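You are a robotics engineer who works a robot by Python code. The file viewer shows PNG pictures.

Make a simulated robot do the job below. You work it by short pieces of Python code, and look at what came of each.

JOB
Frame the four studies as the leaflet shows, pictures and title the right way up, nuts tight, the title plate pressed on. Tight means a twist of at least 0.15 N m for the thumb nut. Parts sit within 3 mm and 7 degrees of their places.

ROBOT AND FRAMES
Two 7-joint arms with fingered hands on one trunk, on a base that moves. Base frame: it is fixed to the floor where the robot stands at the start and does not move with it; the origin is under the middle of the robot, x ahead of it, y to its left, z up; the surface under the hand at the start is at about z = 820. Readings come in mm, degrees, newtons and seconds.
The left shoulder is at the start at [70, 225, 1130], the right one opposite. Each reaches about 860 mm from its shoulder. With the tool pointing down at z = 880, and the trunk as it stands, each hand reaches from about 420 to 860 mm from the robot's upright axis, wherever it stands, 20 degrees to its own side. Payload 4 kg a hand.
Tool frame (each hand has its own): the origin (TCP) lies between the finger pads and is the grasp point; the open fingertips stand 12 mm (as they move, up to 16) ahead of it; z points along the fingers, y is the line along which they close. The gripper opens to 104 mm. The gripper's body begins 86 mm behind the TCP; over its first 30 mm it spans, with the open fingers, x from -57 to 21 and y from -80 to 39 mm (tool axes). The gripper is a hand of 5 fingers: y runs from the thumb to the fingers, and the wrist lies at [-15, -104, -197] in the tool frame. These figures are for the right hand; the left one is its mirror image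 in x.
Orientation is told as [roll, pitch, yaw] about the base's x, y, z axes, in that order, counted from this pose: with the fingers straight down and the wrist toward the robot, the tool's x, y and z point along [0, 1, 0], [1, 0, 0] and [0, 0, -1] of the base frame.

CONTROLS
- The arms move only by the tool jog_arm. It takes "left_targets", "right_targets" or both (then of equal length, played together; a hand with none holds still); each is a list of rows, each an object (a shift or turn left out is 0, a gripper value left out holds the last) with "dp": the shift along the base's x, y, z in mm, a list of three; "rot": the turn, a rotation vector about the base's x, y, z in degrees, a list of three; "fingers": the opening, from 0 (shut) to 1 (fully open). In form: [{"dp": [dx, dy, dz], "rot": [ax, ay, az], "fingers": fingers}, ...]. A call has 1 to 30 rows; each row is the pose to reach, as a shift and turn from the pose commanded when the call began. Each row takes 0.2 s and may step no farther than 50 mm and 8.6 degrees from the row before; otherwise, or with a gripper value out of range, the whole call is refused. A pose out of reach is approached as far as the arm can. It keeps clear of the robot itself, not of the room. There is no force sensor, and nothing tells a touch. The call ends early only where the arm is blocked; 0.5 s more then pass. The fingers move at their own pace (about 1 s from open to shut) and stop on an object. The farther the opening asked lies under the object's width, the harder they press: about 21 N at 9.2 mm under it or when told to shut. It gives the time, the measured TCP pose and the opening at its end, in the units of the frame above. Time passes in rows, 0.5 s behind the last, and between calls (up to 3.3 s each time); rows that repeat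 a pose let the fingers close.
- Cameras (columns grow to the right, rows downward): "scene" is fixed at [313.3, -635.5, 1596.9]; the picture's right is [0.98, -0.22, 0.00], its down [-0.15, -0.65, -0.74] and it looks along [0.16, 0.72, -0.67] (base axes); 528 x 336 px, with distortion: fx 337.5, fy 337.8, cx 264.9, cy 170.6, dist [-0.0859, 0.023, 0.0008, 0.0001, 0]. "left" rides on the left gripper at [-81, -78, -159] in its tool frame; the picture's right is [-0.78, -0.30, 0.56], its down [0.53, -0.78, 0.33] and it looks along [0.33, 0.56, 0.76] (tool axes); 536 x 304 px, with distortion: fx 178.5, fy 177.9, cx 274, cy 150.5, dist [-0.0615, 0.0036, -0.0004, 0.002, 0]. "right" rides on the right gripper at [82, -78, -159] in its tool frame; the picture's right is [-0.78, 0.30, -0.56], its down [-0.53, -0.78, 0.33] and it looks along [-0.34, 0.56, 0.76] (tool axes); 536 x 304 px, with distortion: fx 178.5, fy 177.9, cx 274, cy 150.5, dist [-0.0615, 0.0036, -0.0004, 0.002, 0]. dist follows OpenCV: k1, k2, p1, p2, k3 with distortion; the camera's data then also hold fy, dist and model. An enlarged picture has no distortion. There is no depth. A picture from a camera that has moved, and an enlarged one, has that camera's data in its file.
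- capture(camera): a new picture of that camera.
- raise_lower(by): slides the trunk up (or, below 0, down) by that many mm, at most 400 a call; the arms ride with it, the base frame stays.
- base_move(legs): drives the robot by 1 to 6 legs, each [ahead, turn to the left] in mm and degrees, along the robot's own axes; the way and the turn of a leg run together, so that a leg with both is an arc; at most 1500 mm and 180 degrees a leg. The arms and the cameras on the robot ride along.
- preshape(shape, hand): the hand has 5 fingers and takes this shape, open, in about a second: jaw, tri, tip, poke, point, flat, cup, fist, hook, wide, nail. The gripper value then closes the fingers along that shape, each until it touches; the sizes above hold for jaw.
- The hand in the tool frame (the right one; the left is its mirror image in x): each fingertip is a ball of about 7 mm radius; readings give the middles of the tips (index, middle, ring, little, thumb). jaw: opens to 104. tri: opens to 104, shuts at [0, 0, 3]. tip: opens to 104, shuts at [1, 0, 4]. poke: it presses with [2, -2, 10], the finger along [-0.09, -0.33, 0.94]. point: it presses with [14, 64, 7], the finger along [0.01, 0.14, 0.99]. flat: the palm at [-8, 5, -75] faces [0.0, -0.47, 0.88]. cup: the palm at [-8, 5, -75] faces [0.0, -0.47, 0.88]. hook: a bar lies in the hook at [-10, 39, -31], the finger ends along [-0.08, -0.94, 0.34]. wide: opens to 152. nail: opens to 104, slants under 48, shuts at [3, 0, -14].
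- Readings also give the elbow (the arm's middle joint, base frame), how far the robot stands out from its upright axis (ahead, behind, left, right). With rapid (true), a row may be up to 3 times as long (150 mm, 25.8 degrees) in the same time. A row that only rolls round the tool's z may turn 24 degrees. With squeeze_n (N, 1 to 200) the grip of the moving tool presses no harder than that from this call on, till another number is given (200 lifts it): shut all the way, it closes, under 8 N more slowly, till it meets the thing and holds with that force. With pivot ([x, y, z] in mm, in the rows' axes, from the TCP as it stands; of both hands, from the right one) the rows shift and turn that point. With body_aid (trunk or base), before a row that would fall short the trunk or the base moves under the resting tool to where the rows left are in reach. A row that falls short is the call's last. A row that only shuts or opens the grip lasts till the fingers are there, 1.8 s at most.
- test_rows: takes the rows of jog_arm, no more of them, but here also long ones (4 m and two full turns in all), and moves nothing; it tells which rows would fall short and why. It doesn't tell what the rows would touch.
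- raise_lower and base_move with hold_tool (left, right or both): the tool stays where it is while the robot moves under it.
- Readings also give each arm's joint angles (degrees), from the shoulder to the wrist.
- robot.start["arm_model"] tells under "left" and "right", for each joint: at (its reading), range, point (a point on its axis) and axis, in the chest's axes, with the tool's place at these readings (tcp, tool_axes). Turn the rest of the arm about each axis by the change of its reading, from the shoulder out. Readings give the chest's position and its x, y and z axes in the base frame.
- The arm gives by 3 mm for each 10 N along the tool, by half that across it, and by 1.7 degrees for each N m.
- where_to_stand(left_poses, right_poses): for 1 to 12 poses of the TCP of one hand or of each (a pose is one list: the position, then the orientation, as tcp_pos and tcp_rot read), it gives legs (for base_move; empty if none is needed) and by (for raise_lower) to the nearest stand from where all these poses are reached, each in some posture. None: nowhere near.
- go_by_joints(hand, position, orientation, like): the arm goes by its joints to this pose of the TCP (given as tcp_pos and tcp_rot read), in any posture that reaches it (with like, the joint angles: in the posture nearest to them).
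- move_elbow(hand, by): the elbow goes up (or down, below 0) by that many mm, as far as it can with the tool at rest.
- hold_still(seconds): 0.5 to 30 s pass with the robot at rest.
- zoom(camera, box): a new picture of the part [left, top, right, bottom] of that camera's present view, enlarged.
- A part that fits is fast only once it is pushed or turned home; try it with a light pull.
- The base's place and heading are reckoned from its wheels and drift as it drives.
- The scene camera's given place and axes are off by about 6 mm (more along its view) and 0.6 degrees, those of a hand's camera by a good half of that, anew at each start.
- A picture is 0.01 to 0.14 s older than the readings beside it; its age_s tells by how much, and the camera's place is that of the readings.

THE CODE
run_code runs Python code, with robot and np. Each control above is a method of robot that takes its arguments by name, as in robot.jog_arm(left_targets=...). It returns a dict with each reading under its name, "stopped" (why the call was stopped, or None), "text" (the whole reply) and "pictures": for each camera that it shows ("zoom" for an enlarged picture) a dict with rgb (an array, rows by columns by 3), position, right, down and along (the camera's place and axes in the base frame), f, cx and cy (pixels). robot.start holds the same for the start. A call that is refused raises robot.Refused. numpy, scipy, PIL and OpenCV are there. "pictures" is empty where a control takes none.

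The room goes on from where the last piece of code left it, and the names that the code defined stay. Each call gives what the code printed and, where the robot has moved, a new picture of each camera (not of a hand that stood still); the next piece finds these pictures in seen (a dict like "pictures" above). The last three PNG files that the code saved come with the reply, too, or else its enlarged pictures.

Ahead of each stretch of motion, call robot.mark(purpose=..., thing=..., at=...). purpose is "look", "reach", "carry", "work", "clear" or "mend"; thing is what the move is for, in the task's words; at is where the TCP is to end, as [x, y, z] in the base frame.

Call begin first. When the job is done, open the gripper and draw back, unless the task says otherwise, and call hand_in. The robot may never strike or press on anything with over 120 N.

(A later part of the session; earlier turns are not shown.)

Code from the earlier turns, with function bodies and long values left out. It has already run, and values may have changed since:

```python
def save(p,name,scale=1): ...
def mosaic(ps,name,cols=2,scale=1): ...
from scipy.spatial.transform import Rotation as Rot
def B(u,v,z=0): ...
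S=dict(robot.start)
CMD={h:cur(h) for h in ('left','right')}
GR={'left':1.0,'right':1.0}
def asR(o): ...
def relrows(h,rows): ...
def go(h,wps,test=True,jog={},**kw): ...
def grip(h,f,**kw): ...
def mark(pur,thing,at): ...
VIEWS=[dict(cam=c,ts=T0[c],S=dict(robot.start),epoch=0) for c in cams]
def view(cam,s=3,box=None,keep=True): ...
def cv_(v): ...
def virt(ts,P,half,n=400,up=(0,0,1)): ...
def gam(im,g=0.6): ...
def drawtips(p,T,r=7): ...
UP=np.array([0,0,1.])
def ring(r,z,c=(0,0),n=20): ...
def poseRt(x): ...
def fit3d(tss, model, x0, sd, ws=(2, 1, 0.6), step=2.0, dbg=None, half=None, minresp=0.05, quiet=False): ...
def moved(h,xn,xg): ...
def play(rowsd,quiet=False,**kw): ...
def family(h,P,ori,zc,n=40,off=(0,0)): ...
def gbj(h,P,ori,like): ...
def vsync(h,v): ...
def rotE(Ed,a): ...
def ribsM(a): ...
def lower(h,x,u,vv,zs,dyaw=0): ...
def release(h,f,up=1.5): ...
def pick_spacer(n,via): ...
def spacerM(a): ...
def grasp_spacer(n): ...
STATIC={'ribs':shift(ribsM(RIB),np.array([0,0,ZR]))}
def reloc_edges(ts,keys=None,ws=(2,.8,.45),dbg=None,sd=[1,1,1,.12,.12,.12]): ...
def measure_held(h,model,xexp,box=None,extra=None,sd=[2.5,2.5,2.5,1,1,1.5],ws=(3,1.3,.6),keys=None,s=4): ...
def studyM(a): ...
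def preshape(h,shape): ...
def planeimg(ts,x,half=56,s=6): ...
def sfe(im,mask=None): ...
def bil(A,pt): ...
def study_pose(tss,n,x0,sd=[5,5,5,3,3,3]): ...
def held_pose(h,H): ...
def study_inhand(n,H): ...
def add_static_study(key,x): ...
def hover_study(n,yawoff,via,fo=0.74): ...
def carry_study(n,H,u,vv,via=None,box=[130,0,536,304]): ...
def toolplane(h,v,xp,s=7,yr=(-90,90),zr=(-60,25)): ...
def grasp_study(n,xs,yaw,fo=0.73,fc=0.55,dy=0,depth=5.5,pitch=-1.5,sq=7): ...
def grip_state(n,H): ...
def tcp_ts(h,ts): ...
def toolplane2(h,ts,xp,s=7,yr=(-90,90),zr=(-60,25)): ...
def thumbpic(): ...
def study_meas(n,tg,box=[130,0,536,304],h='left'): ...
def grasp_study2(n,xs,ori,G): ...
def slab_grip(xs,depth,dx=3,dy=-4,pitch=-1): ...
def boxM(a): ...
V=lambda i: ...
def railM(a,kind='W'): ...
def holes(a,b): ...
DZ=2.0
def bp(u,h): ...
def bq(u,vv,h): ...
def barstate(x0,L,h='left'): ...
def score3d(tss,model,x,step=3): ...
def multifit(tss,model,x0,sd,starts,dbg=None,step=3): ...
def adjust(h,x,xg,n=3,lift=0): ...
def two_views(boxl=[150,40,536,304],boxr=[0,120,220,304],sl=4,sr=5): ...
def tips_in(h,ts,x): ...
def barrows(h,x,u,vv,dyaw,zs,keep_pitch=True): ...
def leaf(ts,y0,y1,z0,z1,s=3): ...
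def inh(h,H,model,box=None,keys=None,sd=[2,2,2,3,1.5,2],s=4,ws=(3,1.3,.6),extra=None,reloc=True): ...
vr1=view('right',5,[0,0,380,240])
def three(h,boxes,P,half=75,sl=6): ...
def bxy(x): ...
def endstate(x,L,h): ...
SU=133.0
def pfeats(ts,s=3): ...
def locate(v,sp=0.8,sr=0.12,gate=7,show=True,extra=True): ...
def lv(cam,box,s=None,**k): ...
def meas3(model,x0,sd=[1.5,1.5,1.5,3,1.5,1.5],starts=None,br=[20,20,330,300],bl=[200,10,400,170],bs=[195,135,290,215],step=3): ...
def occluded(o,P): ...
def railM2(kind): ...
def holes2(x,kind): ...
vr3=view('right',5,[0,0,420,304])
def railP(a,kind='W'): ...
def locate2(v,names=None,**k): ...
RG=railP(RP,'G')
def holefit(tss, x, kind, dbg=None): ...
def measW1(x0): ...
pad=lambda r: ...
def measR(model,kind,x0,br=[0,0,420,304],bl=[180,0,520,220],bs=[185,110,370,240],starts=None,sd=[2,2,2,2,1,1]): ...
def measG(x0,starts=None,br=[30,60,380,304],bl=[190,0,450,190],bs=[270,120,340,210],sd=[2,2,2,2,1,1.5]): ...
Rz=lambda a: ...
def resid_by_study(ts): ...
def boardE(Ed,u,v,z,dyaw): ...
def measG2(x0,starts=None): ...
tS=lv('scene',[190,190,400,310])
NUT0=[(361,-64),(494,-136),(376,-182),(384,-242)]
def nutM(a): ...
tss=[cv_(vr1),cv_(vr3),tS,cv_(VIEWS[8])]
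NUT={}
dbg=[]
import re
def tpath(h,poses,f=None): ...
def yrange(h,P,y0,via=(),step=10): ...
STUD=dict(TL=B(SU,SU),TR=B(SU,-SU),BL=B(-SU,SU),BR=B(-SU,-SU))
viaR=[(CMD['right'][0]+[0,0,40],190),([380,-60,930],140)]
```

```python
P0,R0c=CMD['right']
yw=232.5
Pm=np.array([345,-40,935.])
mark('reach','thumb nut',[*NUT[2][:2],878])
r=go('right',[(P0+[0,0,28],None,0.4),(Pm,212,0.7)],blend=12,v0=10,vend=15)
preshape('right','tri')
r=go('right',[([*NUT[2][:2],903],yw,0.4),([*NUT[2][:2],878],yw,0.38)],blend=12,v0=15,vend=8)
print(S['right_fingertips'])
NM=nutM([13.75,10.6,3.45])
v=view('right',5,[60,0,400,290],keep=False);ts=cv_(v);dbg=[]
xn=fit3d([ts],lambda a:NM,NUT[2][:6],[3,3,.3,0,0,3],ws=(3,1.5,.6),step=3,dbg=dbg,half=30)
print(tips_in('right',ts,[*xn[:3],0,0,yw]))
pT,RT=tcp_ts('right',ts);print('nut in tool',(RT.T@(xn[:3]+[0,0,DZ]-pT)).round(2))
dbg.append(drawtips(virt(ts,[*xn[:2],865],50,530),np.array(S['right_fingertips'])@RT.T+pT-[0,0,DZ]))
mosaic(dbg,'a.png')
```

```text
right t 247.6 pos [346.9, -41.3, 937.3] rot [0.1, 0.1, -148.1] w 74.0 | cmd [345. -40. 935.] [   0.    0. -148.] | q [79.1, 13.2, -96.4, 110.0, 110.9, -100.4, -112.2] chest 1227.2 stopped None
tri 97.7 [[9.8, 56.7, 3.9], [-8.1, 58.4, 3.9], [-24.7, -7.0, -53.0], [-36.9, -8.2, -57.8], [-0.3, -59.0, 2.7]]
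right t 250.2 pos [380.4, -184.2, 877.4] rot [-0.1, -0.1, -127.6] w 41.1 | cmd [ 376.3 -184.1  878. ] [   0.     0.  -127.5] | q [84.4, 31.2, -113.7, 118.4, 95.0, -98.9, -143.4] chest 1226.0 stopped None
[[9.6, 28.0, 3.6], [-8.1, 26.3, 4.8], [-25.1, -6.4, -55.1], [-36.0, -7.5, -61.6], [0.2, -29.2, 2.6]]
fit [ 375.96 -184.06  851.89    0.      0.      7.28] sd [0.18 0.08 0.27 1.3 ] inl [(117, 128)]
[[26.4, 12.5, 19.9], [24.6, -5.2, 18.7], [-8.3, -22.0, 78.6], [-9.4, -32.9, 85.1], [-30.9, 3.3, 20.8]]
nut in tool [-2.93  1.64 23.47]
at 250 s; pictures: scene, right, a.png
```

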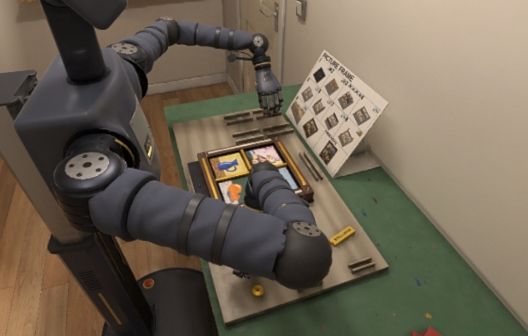

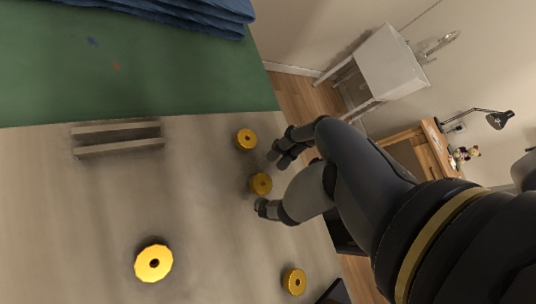

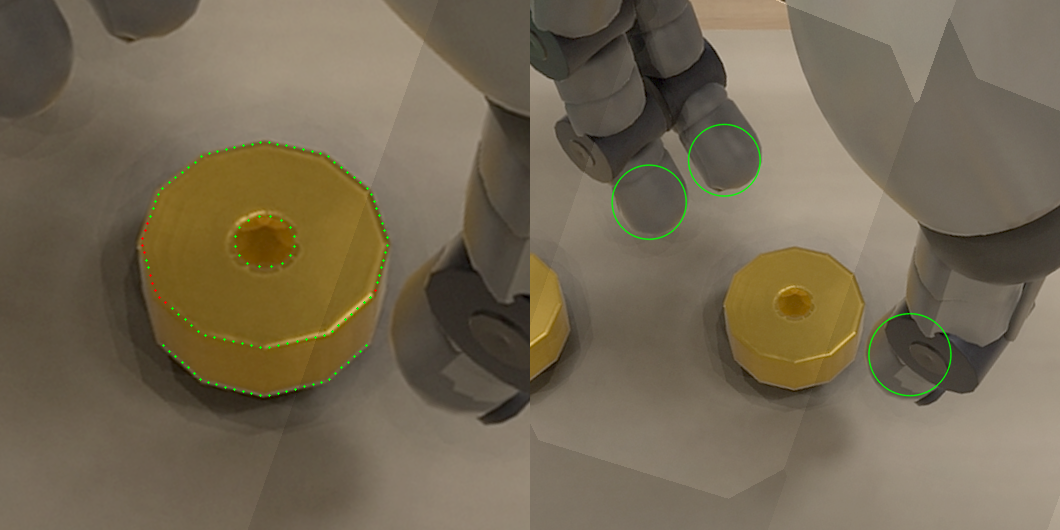

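```python
P0,R0c=CMD['right']
G=P0+R0c@[-3.2,1.2,24.6]
mark('reach','thumb nut',G)
r=go('right',[(G,None,0.38)],v0=10,vend=5)
r=grip('right',0,squeeze_n=15);print(S['right_fingertips'])
def nut_in_hand(h,x0=None,loc=False,box=None,sd=[1.5,1.5,1.0,3,3,10],extra=(),dbg=None,ts=None):
    if ts is None:
        v=view(h,6,box or ([215,130,320,235] if h=='right' else [225,130,330,235]),keep=False);ts=cv_(v)
    pT,RT=tcp_ts(h,ts)
    if x0 is None: x0=np.r_[pT+RT@[0.5*(1 if h=='right' else -1),0.3,-1]-[0,0,DZ],0,0,0]
    x=multifit([ts]+list(extra),lambda a:NM,x0,sd,[np.array([0,0,0,0,0,a_]) for a_ in(0,10,20)],dbg=dbg,step=2)
    t=RT.T@(x[:3]+[0,0,DZ]-pT);n=RT.T@poseRt(x)[0][:,2]
    print('nut in tool',t.round(2),'tilt',np.degrees(n[:2]).round(1));return x,t,ts
dbg=[];x,t,ts=nut_in_hand('right',np.r_[NUT[2][:3],0,0,0],dbg=dbg,sd=[2,2,.3,1,1,10]);pT,RT=tcp_ts('right',ts)
dbg.append(drawtips(virt(ts,x[:3],35,530),np.array(S['right_fingertips'])@RT.T+pT-[0,0,DZ]));mosaic(dbg,'a.png')
```

```text
right t 251.0 pos [375.2, -182.3, 853.1] rot [-0.1, -0.1, -127.6] w 38.8 | cmd [ 373.  -183.1  853.4] [   0.     0.  -127.5] | q [81.6, 30.3, -115.1, 116.8, 92.1, -97.3, -143.2] chest 1226.0 stopped None
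right t 252.3 pos [375.2, -182.0, 853.1] rot [-0.1, -0.1, -127.6] w 19.2 | cmd [ 373.  -183.1  853.4] [   0.     0.  -127.5] | q [81.6, 30.3, -115.1, 116.8, 92.1, -97.3, -143.2] chest 1225.9 stopped None
[[9.1, 15.6, 3.8], [-8.6, 13.2, 3.5], [-24.9, -6.7, -56.2], [-36.0, -7.5, -61.6], [-0.1, -19.9, 3.1]]
[np.float64(0.88), np.float64(0.88), np.float64(0.87)]
fit [ 377.75 -183.07  851.87    0.81    0.75   27.51] sd [0.17 0.07 0.25 0.57 0.47 1.  ] inl [(138, 203)]
nut in tool [ 2.67 -1.81 -0.78] tilt [ 1.  -0.2]
at 252 s; pictures: scene, right, a.png
```

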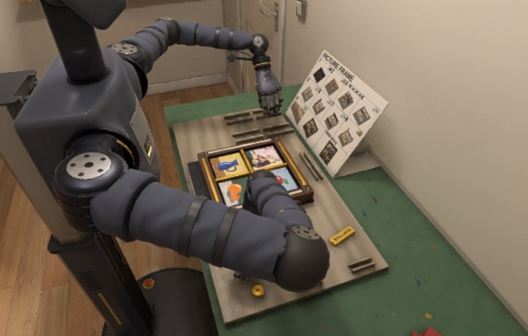

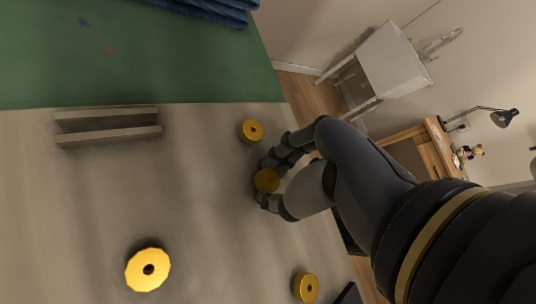

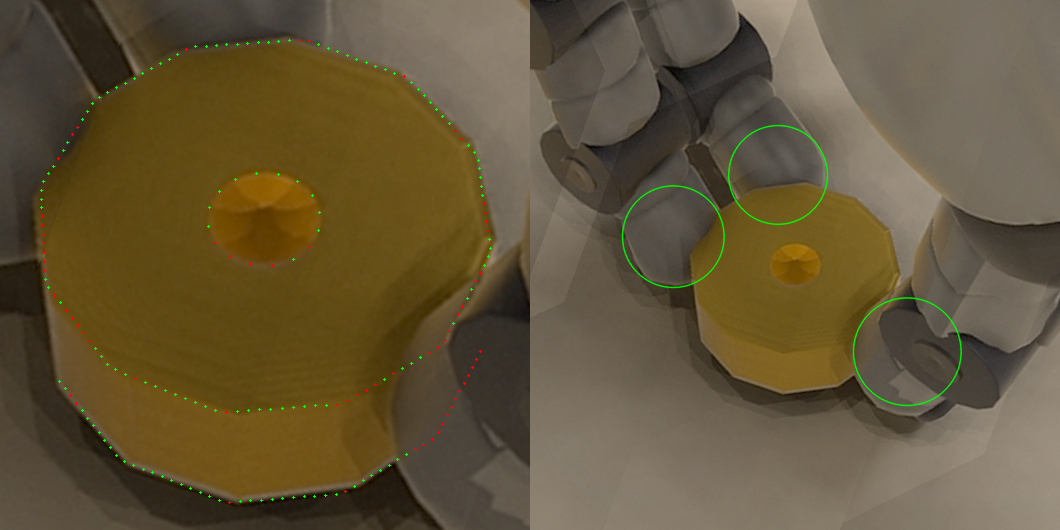

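```python
P0,R0c=CMD['right'];tN=t.copy()
pT,RT=tcp_ts('right',ts);offR=P0-pT;print('cmd-actual',offR.round(2))
print(yrange('right',STUD['BR']+[0,0,896],240,[(P0+[0,0,60],232.5)]))
yw=295
Ph=STUD['BR']+[0,0,907+DZ]-asR(yw)@tN+offR*[0.7,0.7,0]
mark('carry','thumb nut',Ph)
r=go('right',[(P0+[0,0,25],None,0,20),(P0+[-8,30,66],245,0),(Ph+[0,0,12],yw,0),(Ph,yw,0)],blend=15,v0=8,vend=5)
for c in ('right','left','scene'): save(robot.capture(camera=c)['pictures'][c],c+'.png',2)
```

```text
cmd-actual [-1.49 -0.18  0.31]
[(60, "the arm would meet the robot's body"), (310, "the arm would meet the robot's body")]
right t 255.3 pos [325.0, -8.6, 908.5] rot [-0.1, -0.1, -65.1] w 17.3 | cmd [325.1  -9.4 908.2] [  0.   0. -65.] | q [81.3, -7.4, -109.0, 120.1, 83.6, -114.9, -163.2] chest 1224.4 stopped None
at 255 s; pictures: scene, right, right.png, left.png, scene.png
```

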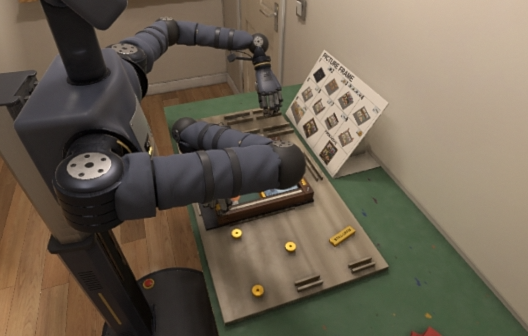

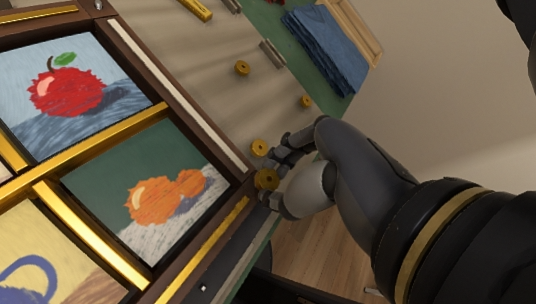

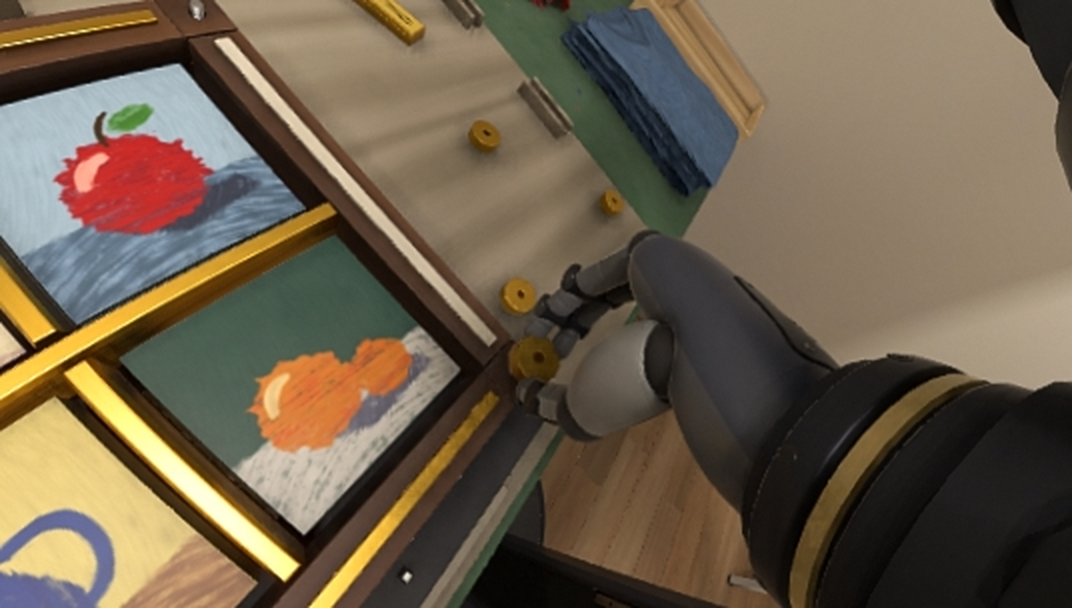

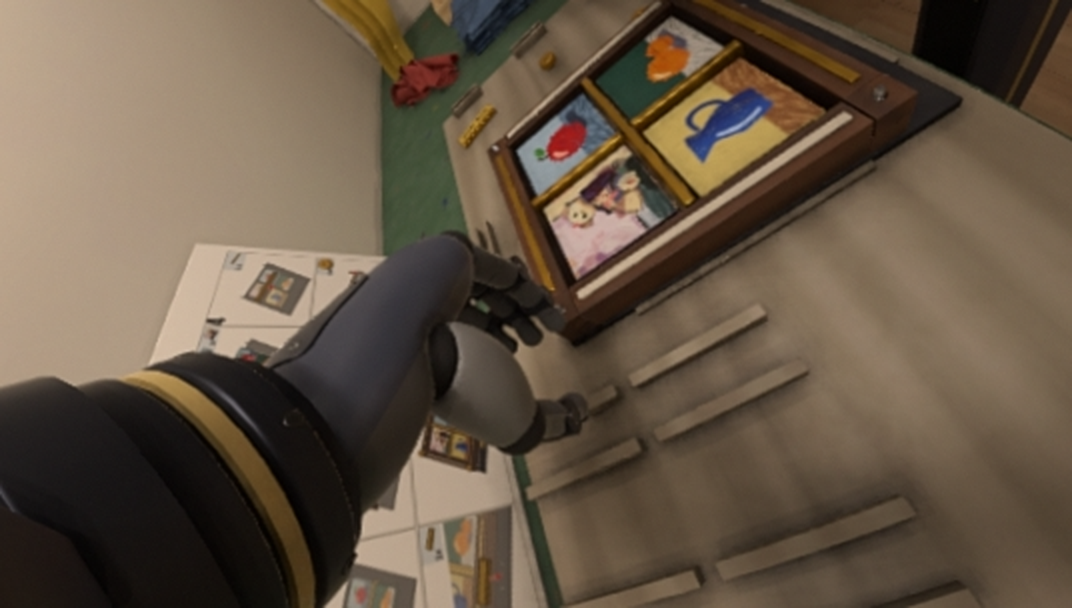

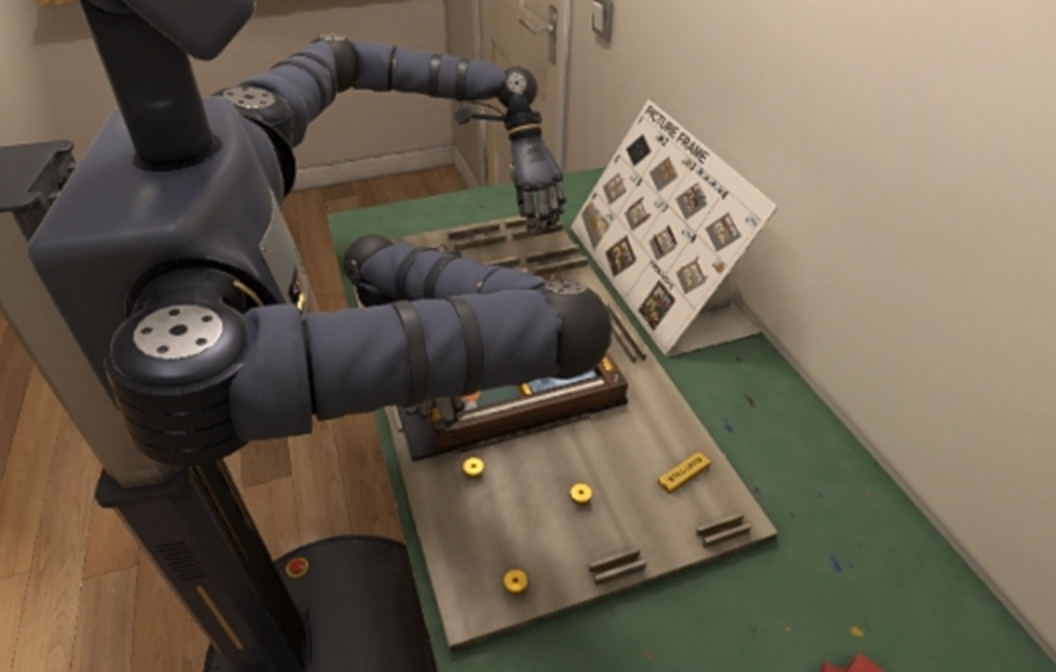

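```python
print(S['right_fingertips'])
v=view('right',6,[0,0,330,304],keep=False);ts=locate(v);tS=lv('scene',[190,185,250,235])
pT,RT=tcp_ts('right',ts);x0=np.r_[pT+RT@tN-[0,0,DZ],0,0,0]
dbg=[];x=multifit([ts,tS],lambda a:NM,x0,[2,2,2,12,12,10],[np.array([0,0,0,r_,p_,a_]) for a_ in(0,15) for r_ in(-12,0,12) for p_ in(-12,0,12)],dbg=dbg,step=2)
t=RT.T@(x[:3]+[0,0,DZ]-pT);n=RT.T@poseRt(x)[0][:,2];print('nut in tool',t.round(2),'tilt',np.degrees(n[:2]).round(1),bxy(x).round(2))
dbg.append(drawtips(virt(ts,x[:3],35,530),np.array(S['right_fingertips'])@RT.T+pT-[0,0,DZ]));dbg.append(gam(virt(tS,x[:3],35,530)['rgb']));mosaic(dbg,'a.png')
```

```text
[[10.0, 14.8, 4.4], [-9.4, 12.8, 3.4], [-25.9, -3.3, -65.8], [-37.1, -5.6, -70.5], [-0.1, -17.5, 2.6]]
locate right 1128 inl 860 med 0.18 e [-0.44  0.84  0.24 -0.03  0.08  0.04]
[np.float64(0.72), np.float64(0.71), np.float64(0.71), np.float64(0.71), np.float64(0.71), np.float64(0.7), np.float64(0.7), np.float64(0.7), np.float64(0.7), np.float64(0.7), np.float64(0.7), np.float64(0.7), np.float64(0.7), np.float64(0.7), np.float64(0.7), np.float64(0.69), np.float64(0.69), np.float64(0.69)]
fit [328.18  -7.09 906.01  -1.71   3.46   2.62] sd [0.06 0.07 0.1  0.46 0.59 0.98] inl [(149, 203), (75, 203)]
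nut in tool [ 2.82 -0.44  0.09] tilt [ 3.7 -0.2] [-132.65 -133.63  906.01   -1.71    3.46   -4.79]
at 255 s; pictures: a.png
```

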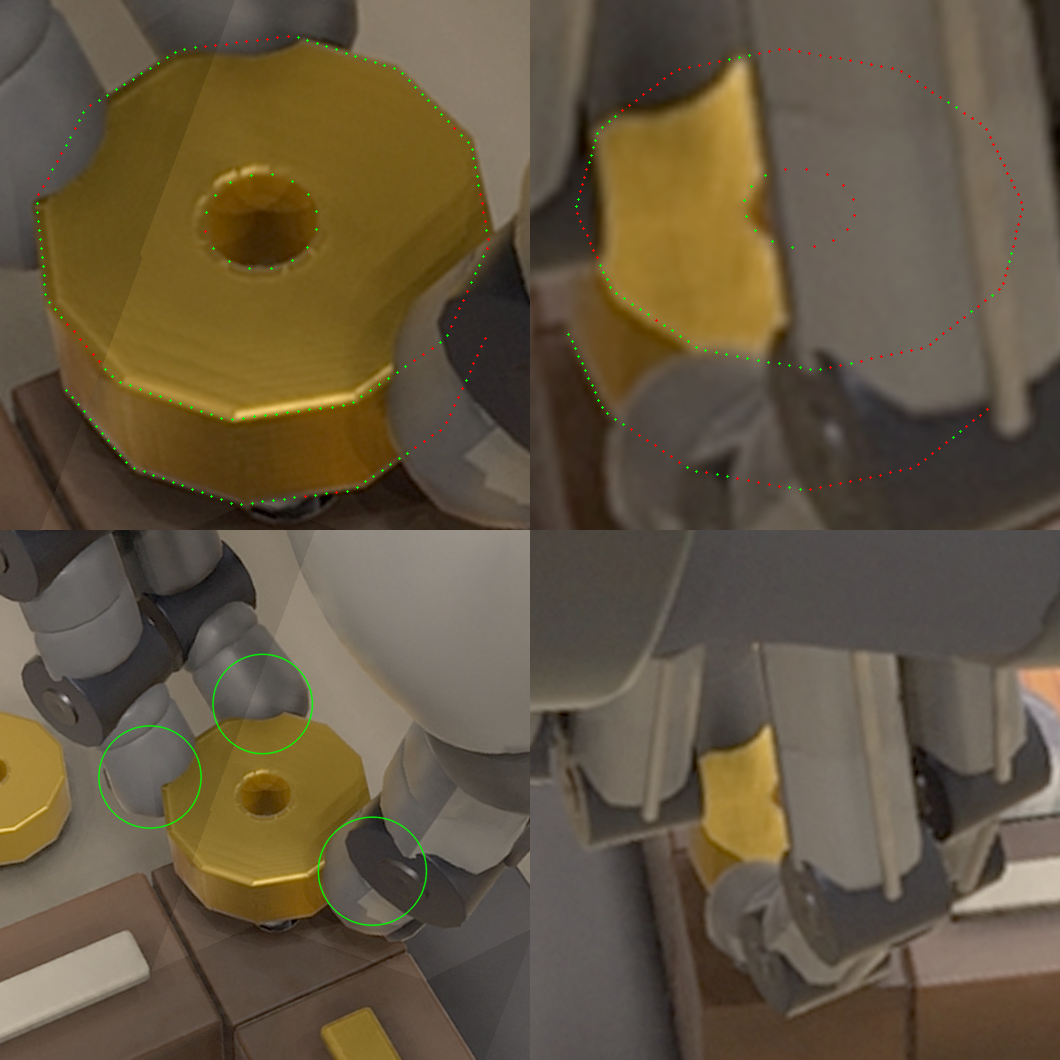

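```python
xg=np.r_[STUD['BR'][:2],0,0,0,x[5]]
def at(z,k=0.8):
    g=xg.copy();g[2]=z;g[3:5]=x[3:5]*(1-k);return g
rows=[(*moved('right',x,at(z)),0) for z in (905.5,903.5,901.5,899.5,898.5)]
mark('carry','thumb nut',rows[-1][0])
r=play({'right':rows})
def meas_nut(h,x0,box=None,scene=None,other=None,sd=[1.5,1.5,2,5,5,10],name='a.png',starts=None):
    v=view(h,5,box or ([0,0,400,304] if h=='right' else [136,0,536,304]),keep=False);ts=locate(v)
    z=view(h,6,[225,150,310,215] if h=='right' else [235,150,320,215],keep=False);z['e']=v.get('e',0);tz=cv_(z)
    tss=[tz]+([lv('scene',scene)] if scene else [])+([other] if other else []);dbg=[]
    x=multifit(tss,lambda a:NM,x0,sd,starts or [np.array([0,0,z_,0,0,a_]) for a_ in(0,10,20) for z_ in(-1.5,1.5)],dbg=dbg,step=2)
    pT,RT=tcp_ts(h,ts);t=RT.T@(x[:3]+[0,0,DZ]-pT)
    print('nut',bxy(x).round(2),'in tool',t.round(2),'cmd-act',(CMD[h][0]-pT).round(2),'tips',[S[h+'_fingertips'][i] for i in(0,1,4)])
    dbg.append(gam(virt(ts,x[:3]-[0,0,8],35,530)['rgb']));mosaic(dbg,name,3);return x,t,pT,RT
x,tN,pT,RT=meas_nut('right',at(900),scene=[190,185,250,235])
```

```text
right t 256.8 pos [325.8, -9.0, 900.9] rot [2.9, 0.1, -65.1] w 15.7 | cmd [324.5  -8.9 900.5] [  3.1   0.2 -65. ] | q [80.0, -7.6, -110.5, 121.0, 80.2, -114.9, -160.6] chest 1224.5 stopped None
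locate right 1069 inl 785 med 0.19 e [-0.24  0.49 -0.41  0.04  0.1   0.1 ]
[np.float64(0.72), np.float64(0.71), np.float64(0.71), np.float64(0.7), np.float64(0.7), np.float64(0.69)]
fit [327.91  -5.78 898.7    2.49   0.88  27.36] sd [0.05 0.07 0.11 0.55 0.53 0.89] inl [(114, 203), (85, 214)]
nut [-132.75 -132.3   898.7     2.49    0.88   19.95] in tool [ 3.37 -1.09  0.02] cmd-act [-0.79 -0.69 -0.04] tips [[10.2, 14.8, 4.4], [-9.4, 12.8, 3.4], [-1.0, -19.6, 2.6]]
at 257 s; pictures: scene, right, a.png
```

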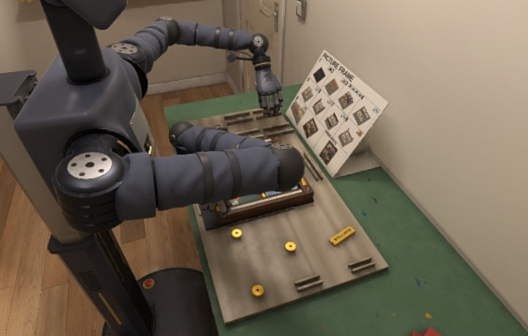

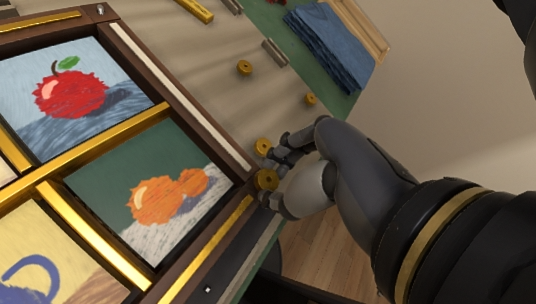

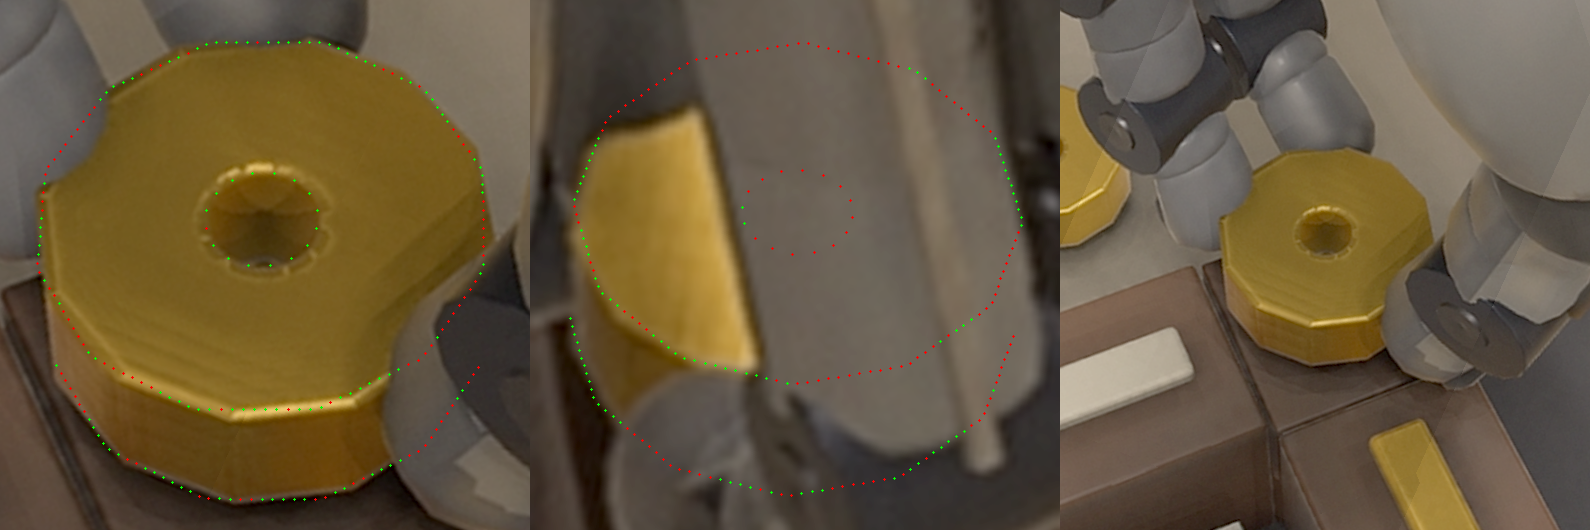

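```python
def turn_rows(h,tN,ang,dz=0.0,step=15,f=None,dz_first=0.0,ease=True,start=None,R_end=None):
    p0,R0_=start or CMD[h];c=p0+R0_@np.array([tN[0],tN[1],0.]);n=int(np.ceil(abs(ang)/step))+(1 if ease else 0)
    w=np.ones(n)
    if ease and n>2: w[0]=w[-1]=0.5
    s=np.cumsum(w)/w.sum();rows=[]
    for k in s:
        D=Rz(ang*k);rows.append((c+D@(p0-c)+[0,0,-dz*k-dz_first*min(1,k*4)],D@R0_,GR[h] if f is None else f))
    return rows
def playr(d,**kw):
    try: return play(d,**kw)
    except robot.Refused as e:
        print('refused:',str(e)[:160]);return play(d,rapid=True,**kw)
rows=turn_rows('right',tN,-220,dz=0.8,dz_first=2.0)
print(robot.test_rows(right_targets=relrows('right',rows))['text'][:150])
mark('work','thumb nut',rows[-1][0])
r=playr({'right':rows})
x,tN,pT,RT=meas_nut('right',np.r_[STUD['BR'][:2],897.5,0,0,0],scene=[190,185,250,235])
```

```text
right hand would fall short: row 13, 14, 15, 16 (row 13: the arm would meet the robot's body; short by 0.0 mm and 160.0 degrees; another posture of th
right t 260.5 pos [330.7, -4.7, 899.4] rot [3.3, -0.1, 74.9] w 17.9 | cmd [330.6  -6.3 897.7] [ 3.1  0.2 75. ] | q [58.0, 40.4, -91.4, 138.8, 44.2, -58.5, 27.2] chest 1226.7 stopped None
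locate right 1745 inl 1567 med 0.14 e [-0.85 -1.31  1.14 -0.01  0.12  0.04]
[np.float64(0.57), np.float64(0.57), np.float64(0.56), np.float64(0.56), np.float64(0.56), np.float64(0.55)]
fit [327.39  -6.11 899.68  -0.44  -0.3   -5.25] sd [0.14 0.1  0.28 0.54 0.37 0.82] inl [(157, 203), (13, 203)]
nut [-133.31 -132.56  899.68   -0.44   -0.3   -12.66] in tool [ 3.43 -1.1  -1.49] cmd-act [-0.25 -0.36 -2.3 ] tips [[8.3, 14.2, 4.3], [-7.8, 13.6, 2.8], [-0.7, -18.1, 2.4]]
at 260 s; pictures: scene, right, a.png
```

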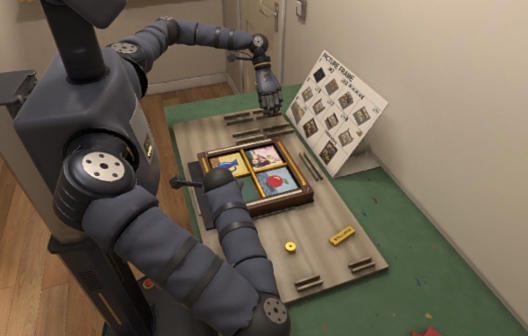

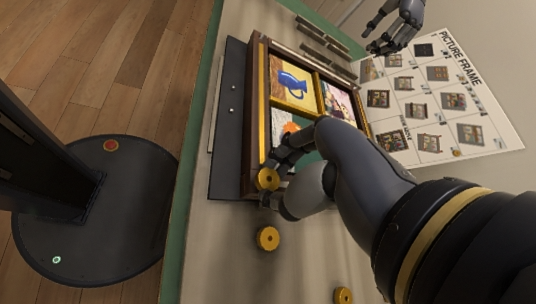

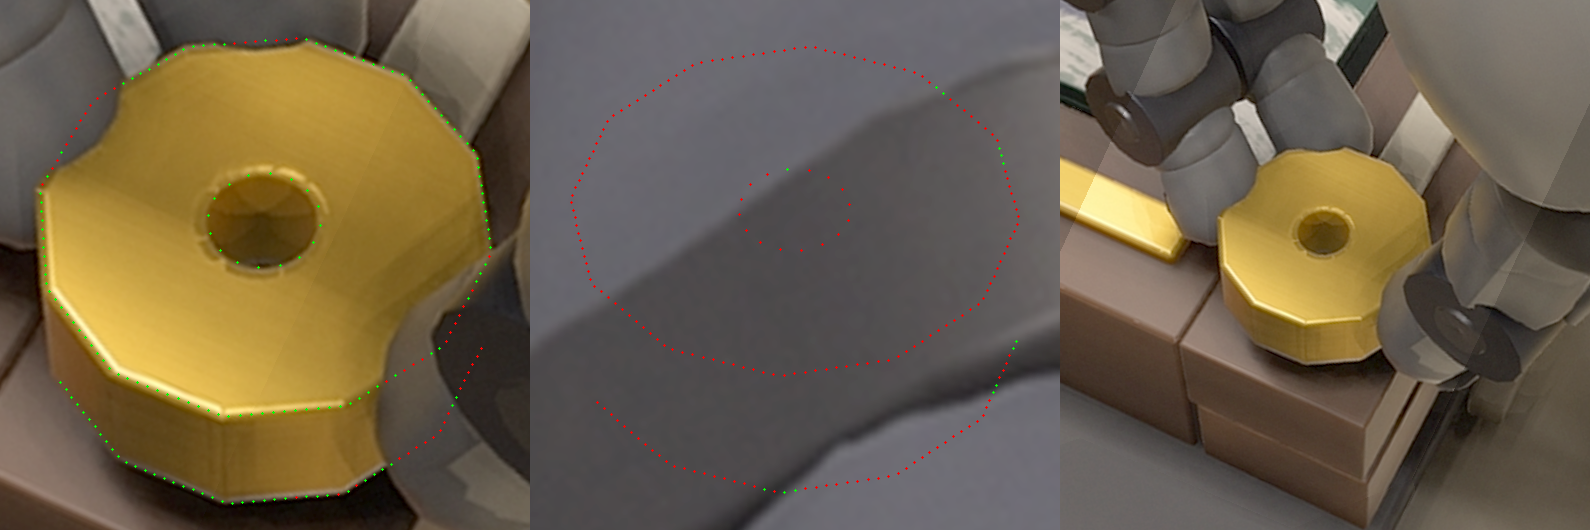

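```python
def relrows(h,rows):
    p0,Rc=CMD[h];out=[];prev=np.zeros(3)
    for p,R,f in rows:
        rv=np.degrees(Rot.from_matrix(R@Rc.T).as_rotvec());a=np.linalg.norm(rv)
        if a>1e-6:
            alt=rv*(1-360/a)
            if np.linalg.norm(alt-prev)<np.linalg.norm(rv-prev): rv=alt
        prev=rv;out.append({'dp':[float(a) for a in p-p0],'rot':[float(a) for a in rv],'fingers':float(np.clip(f,0,1))})
    return out
OFF={'right':np.array([-0.7,-0.4,0.2]),'left':np.zeros(3)}
TC={'right':np.array([0.6,-0.5,0]),'left':np.array([-0.6,-0.5,0])}
def npose(h,st,yaw,ztop,depth):
    R=asR(yaw);return STUD[st]+[0,0,ztop+DZ+3.5-depth]-R@TC[h]+OFF[h],R
def arc(h,st,y0,y1,z0,z1,depth,f,step=22,first=None):
    n=int(np.ceil(abs(y1-y0)/step))+1;w=np.ones(n);w[0]=w[-1]=0.5;s=np.cumsum(w)/w.sum();rows=[]
    for k in s:
        p,R=npose(h,st,y0+(y1-y0)*k,z0+(z1-z0)*k,depth)
        if first is not None:
            p1,R1=npose(h,st,y0,z0,depth);m=max(0,1-k*3);p=p+(first[0]-p1)*m
            R=R@Rot.from_rotvec(Rot.from_matrix(R1.T@first[1]).as_rotvec()*m).as_matrix()
        rows.append((p,R,f))
    return rows
def nut_top(h,st,z0,name='a.png',show=True):
    v=view(h,5,[0,0,400,304] if h=='right' else [136,0,536,304],keep=False);ts=locate(v,show=False)
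    z=view(h,6,[225,150,310,215] if h=='right' else [235,150,320,215],keep=False);z['e']=v.get('e',0);tz=cv_(z);dbg=[]
    c=STUD[st];best=None
    for a_ in(0,10,20):
        for dz in(-1.5,0,1.5):
            x=fit3d([tz],lambda a:NM,[c[0],c[1],z0+dz,0,0,a_],[.25,.25,2,1,1,10],ws=(2,1,.6),step=3,quiet=True);sc=score3d([tz],lambda a:NM,x)
            if best is None or sc>best[0]: best=(sc,x)
    x=fit3d([tz],lambda a:NM,best[1],[.25,.25,1,2,2,4],ws=(.8,.5),step=2,quiet=True,dbg=dbg)
    o=ts[0]['position'];d=(x[:3]-o);k=(d[:2]@(c[:2]-o[:2]))/(d[:2]@d[:2]);Q=o+k*d
    pT,RT=tcp_ts(h,ts);t=RT.T@(Q+[0,0,DZ]-pT)
    print('top on axis %.2f (side miss %.2f) free fit'%(Q[2],np.linalg.norm(Q[:2]-c[:2])),(x[:3]-c).round(2),'tilt',x[3:5].round(1),'ang %.1f'%(x[5]%30),'| in tool',t.round(1),'cmd-act',(CMD[h][0]-pT).round(1),'w',S[h+'_grip_width'])
    dbg.append(gam(virt(ts,x[:3]-[0,0,8],35,530)['rgb']));mosaic(dbg,name,2,0.75);return Q[2],x[5]%30,CMD[h][0]-pT
print(nut_top('right','BR',899.5,'b.png'))
P0,R0c=CMD['right']
rows=[(P0+[0,0,1.5],R0c,0.37)]+arc('right','BR',75,295,899.5,899.5,5.5,0.37,first=(P0+[0,0,1.5],R0c))
t=robot.test_rows(right_targets=relrows('right',rows))['text'];print(t[:150])
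if 'every row' in t:
    mark('work','thumb nut',rows[-1][0])
    r=playr({'right':rows})
    print(nut_top('right','BR',899.5))
```

```text
top on axis 899.56 (side miss 0.60) free fit [ -0.47   0.41 899.79] tilt [-0.8 -0. ] ang 20.6 | in tool [ 3.4 -1.  -1.4] cmd-act [-0.2 -0.4 -2.3] w 17.9
(np.float64(899.5579025440643), np.float64(20.55440076116666), array([-0.24906077, -0.37587853, -2.31221307]))
every row is in reach
right fingertips at the last pose, as now bent (base frame): [[341.0, -18.0, 896.0], [325.0, -22.0, 897.0], [302.0, -15.0, 966.0
right t 263.6 pos [326.5, -8.4, 901.6] rot [0.0, -0.1, -65.0] w 39.9 | cmd [326.7  -7.6 899.7] [  0.   0. -65.] | q [79.8, -7.3, -109.9, 119.1, 81.6, -114.9, -163.9] chest 1226.6 stopped None
top on axis 896.82 (side miss 0.37) free fit [ -0.03   1.01 898.15] tilt [-1.  0.] ang 24.9 | in tool [ 0.7 -1.   1.4] cmd-act [-0.5  0.  -0.5] w 39.9
(np.float64(896.8244211192348), np.float64(24.874031616440774), array([-0.45088197,  0.0343862 , -0.52191223]))
at 264 s; pictures: scene, right, b.png, a.png
```

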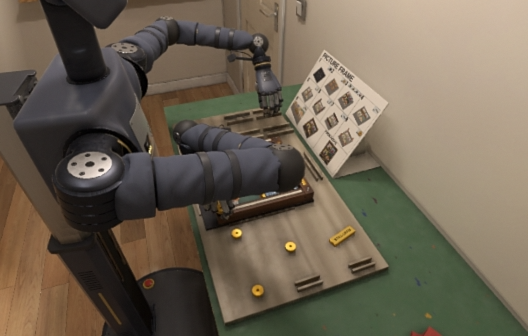

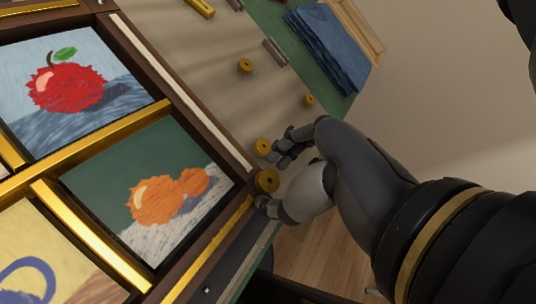

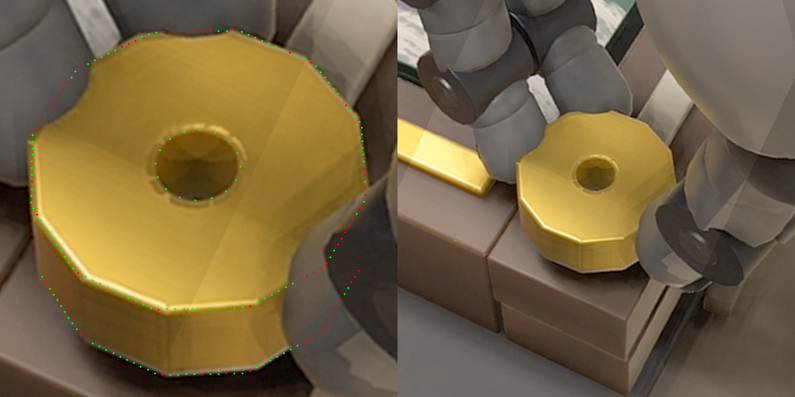

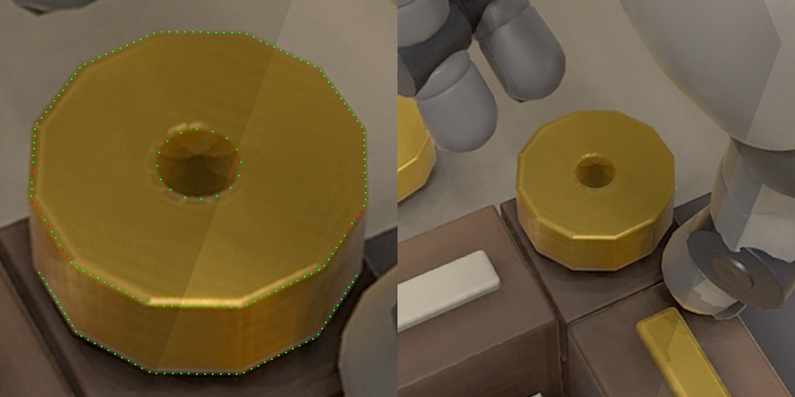

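```python
x,t,pT,RT=meas_nut('right',np.r_[STUD['BR'][:2],898,0,0,0],scene=[190,185,250,235],sd=[1.5,1.5,2,1.5,1.5,10])
ts=lv('right',[0,0,400,304]);dbg=[]
STATIC['G1']=boardE(RG,133.35,0.85,879.55,90);STATIC['G2']=boardE(RG,-133.4,0.55,879.45,90)
t2=reloc_edges(ts,['W2','G2','G1'],ws=(1.2,.6,.45),sd=[.7,.7,.7,.1,.1,.1],dbg=dbg)
tS=lv('scene',[190,175,330,235]);t3=reloc_edges(tS,['W2','G2'],ws=(1.2,.6,.45),sd=[.7,.7,.7,.1,.1,.1],dbg=dbg)
mosaic(dbg,'b.png')
print([(i,v['cam'],'studBR.0' in v.get('obs',{})) for i,v in enumerate(VIEWS)])
```

```text
locate right 1057 inl 790 med 0.19 e [-0.92  0.49 -1.33 -0.04  0.01  0.06]
[np.float64(0.81), np.float64(0.81), np.float64(0.8), np.float64(0.8), np.float64(0.8), np.float64(0.8)]
fit [327.69  -5.74 897.77  -0.53   0.94  23.88] sd [0.05 0.05 0.07 0.37 0.39 0.74] inl [(194, 203), (97, 203)]
nut [-132.96 -132.22  897.77   -0.53    0.94   16.47] in tool [ 1.29 -1.51  0.43] cmd-act [-0.44  0.03 -0.51] tips [[8.3, 25.6, 3.9], [-7.6, 26.1, 3.2], [0.4, -26.2, 3.6]]
locate right 1011 inl 788 med 0.18 e [-0.94  0.44 -1.34 -0.05  0.01  0.06]
board seen off by [-0.17 -0.12  0.06  0.04 -0.06  0.03]
board seen off by [ 0.06 -0.51 -0.07 -0.04 -0.04  0.05]
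[(0, 'left', False), (1, 'right', False), (2, 'scene', False), (3, 'left', False), (4, 'left', False), (5, 'left', False), (6, 'right', True), (7, 'left', False), (8, 'right', False), (9, 'right', False), (10, 'scene', True), (11, 'left', False), (12, 'right', False), (13, 'left', False), (14, 'scene', False), (15, 'right', True)]
at 264 s; pictures: a.png, b.png
```

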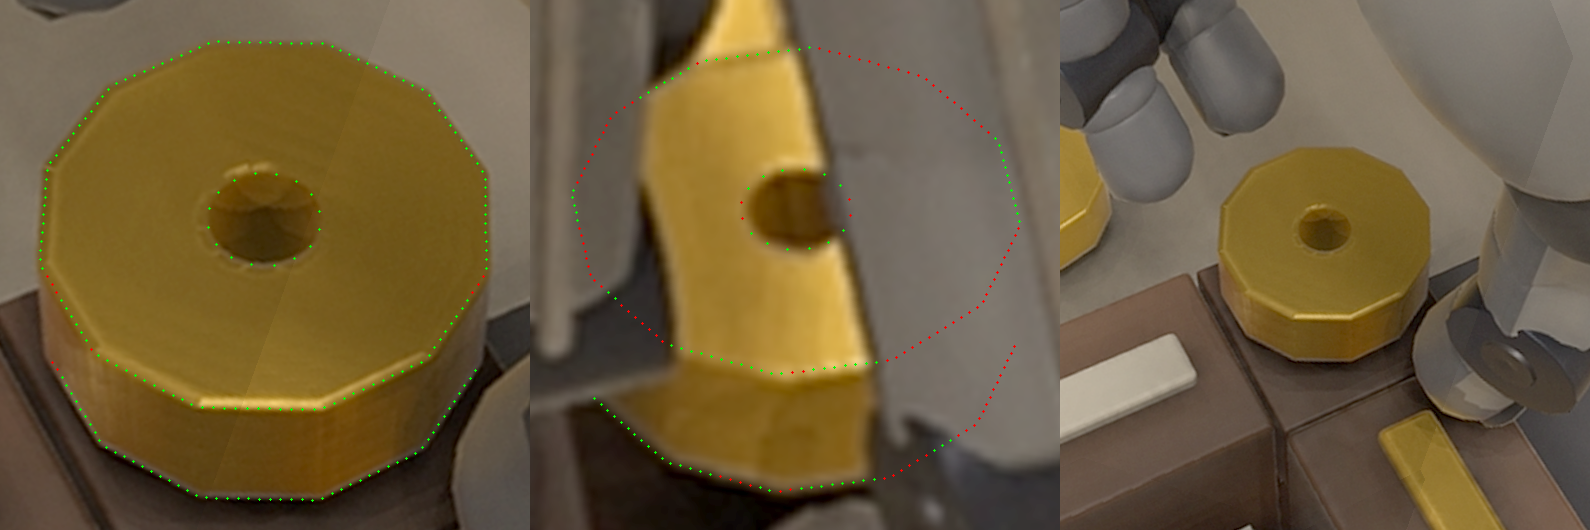

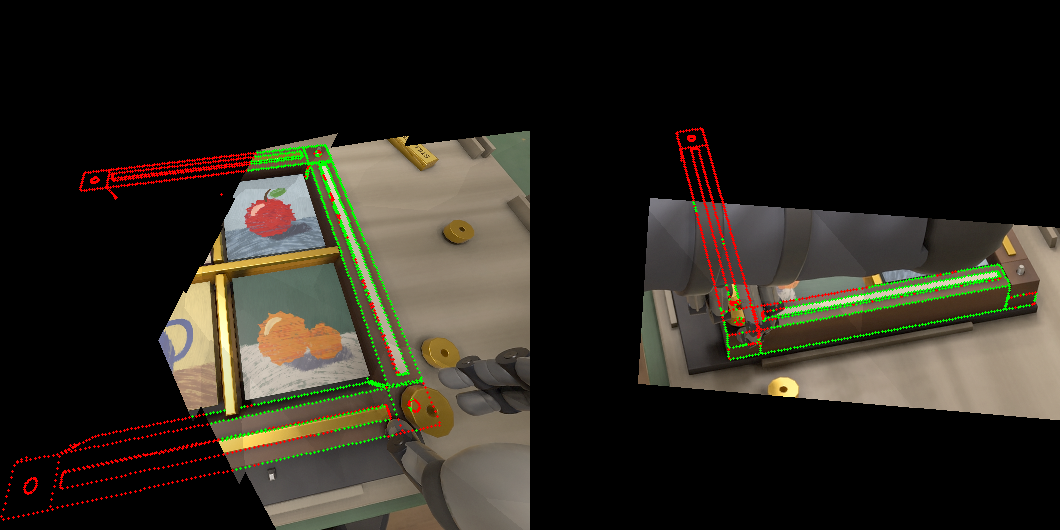

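```python
def stroke(h,st,y0,y1,z0,z1,depth,fo=0.37,step=22,squeeze=15,back=True,close=True):
    p,R=npose(h,st,y0,z0,depth);rows=[]
    if close:
        if np.linalg.norm(p-CMD[h][0])>0.3: rows.append((p,R,fo))
        rows.append((p,R,0))
    rows+=arc(h,st,y0,y1,z0,z1,depth,0,step)
    if back:
        rows.append((rows[-1][0],rows[-1][1],fo));rows+=arc(h,st,y1,y0,z1,z1,depth,fo,23.5)
    return rows
rows=stroke('right','BR',295,75,897.8,897.0,5.3);print(len(rows))
t=robot.test_rows(right_targets=relrows('right',rows))['text'];print(t[:100])
if 'every row' in t:
    mark('work','thumb nut',rows[-1][0])
    r=playr({'right':rows},squeeze_n=15)
    x,t,pT,RT=meas_nut('right',np.r_[STUD['BR'][:2],897,0,0,0],scene=[190,185,250,235],sd=[1.5,1.5,2,1.5,1.5,10]);print(x[5]%30)
    print(nut_top('right','BR',897,'b.png'))
```

```text
25
every row is in reach
right fingertips at the last pose, as now bent (base frame): [[346.0, -27.0, 8
right t 270.8 pos [327.1, -7.9, 897.8] rot [0.0, -0.1, -65.0] w 38.0 | cmd [326.7  -7.6 897.4] [  0.   0. -65.] | q [79.2, -7.2, -110.4, 118.6, 80.8, -114.7, -164.1] chest 1228.1 stopped None
locate right 967 inl 733 med 0.18 e [-2.08  1.29  0.53 -0.06  0.07  0.05]
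[np.float64(0.8), np.float64(0.8), np.float64(0.79), np.float64(0.79), np.float64(0.78), np.float64(0.78)]
fit [327.67  -5.89 897.05  -0.6    0.92  12.55] sd [0.05 0.05 0.07 0.34 0.46 0.76] inl [(165, 192), (97, 203)]
nut [-133.   -132.37  897.05   -0.6     0.92    5.13] in tool [ 0.88 -0.82 -1.51] cmd-act [-0.5  -0.62 -0.14] tips [[8.1, 27.2, 3.7], [-8.6, 26.0, 3.5], [-0.7, -27.0, 2.9]]
12.545105533218099
top on axis 896.31 (side miss 0.33) free fit [ -0.03   0.87 897.44] tilt [-0.9  0.4] ang 12.8 | in tool [ 0.4 -0.5 -0.8] cmd-act [-0.5 -0.6 -0.1] w 38.0
(np.float64(896.3141668202693), np.float64(12.804536158431931), array([-0.52160167, -0.61582073, -0.14262387]))
at 271 s; pictures: scene, a.png, b.png
```

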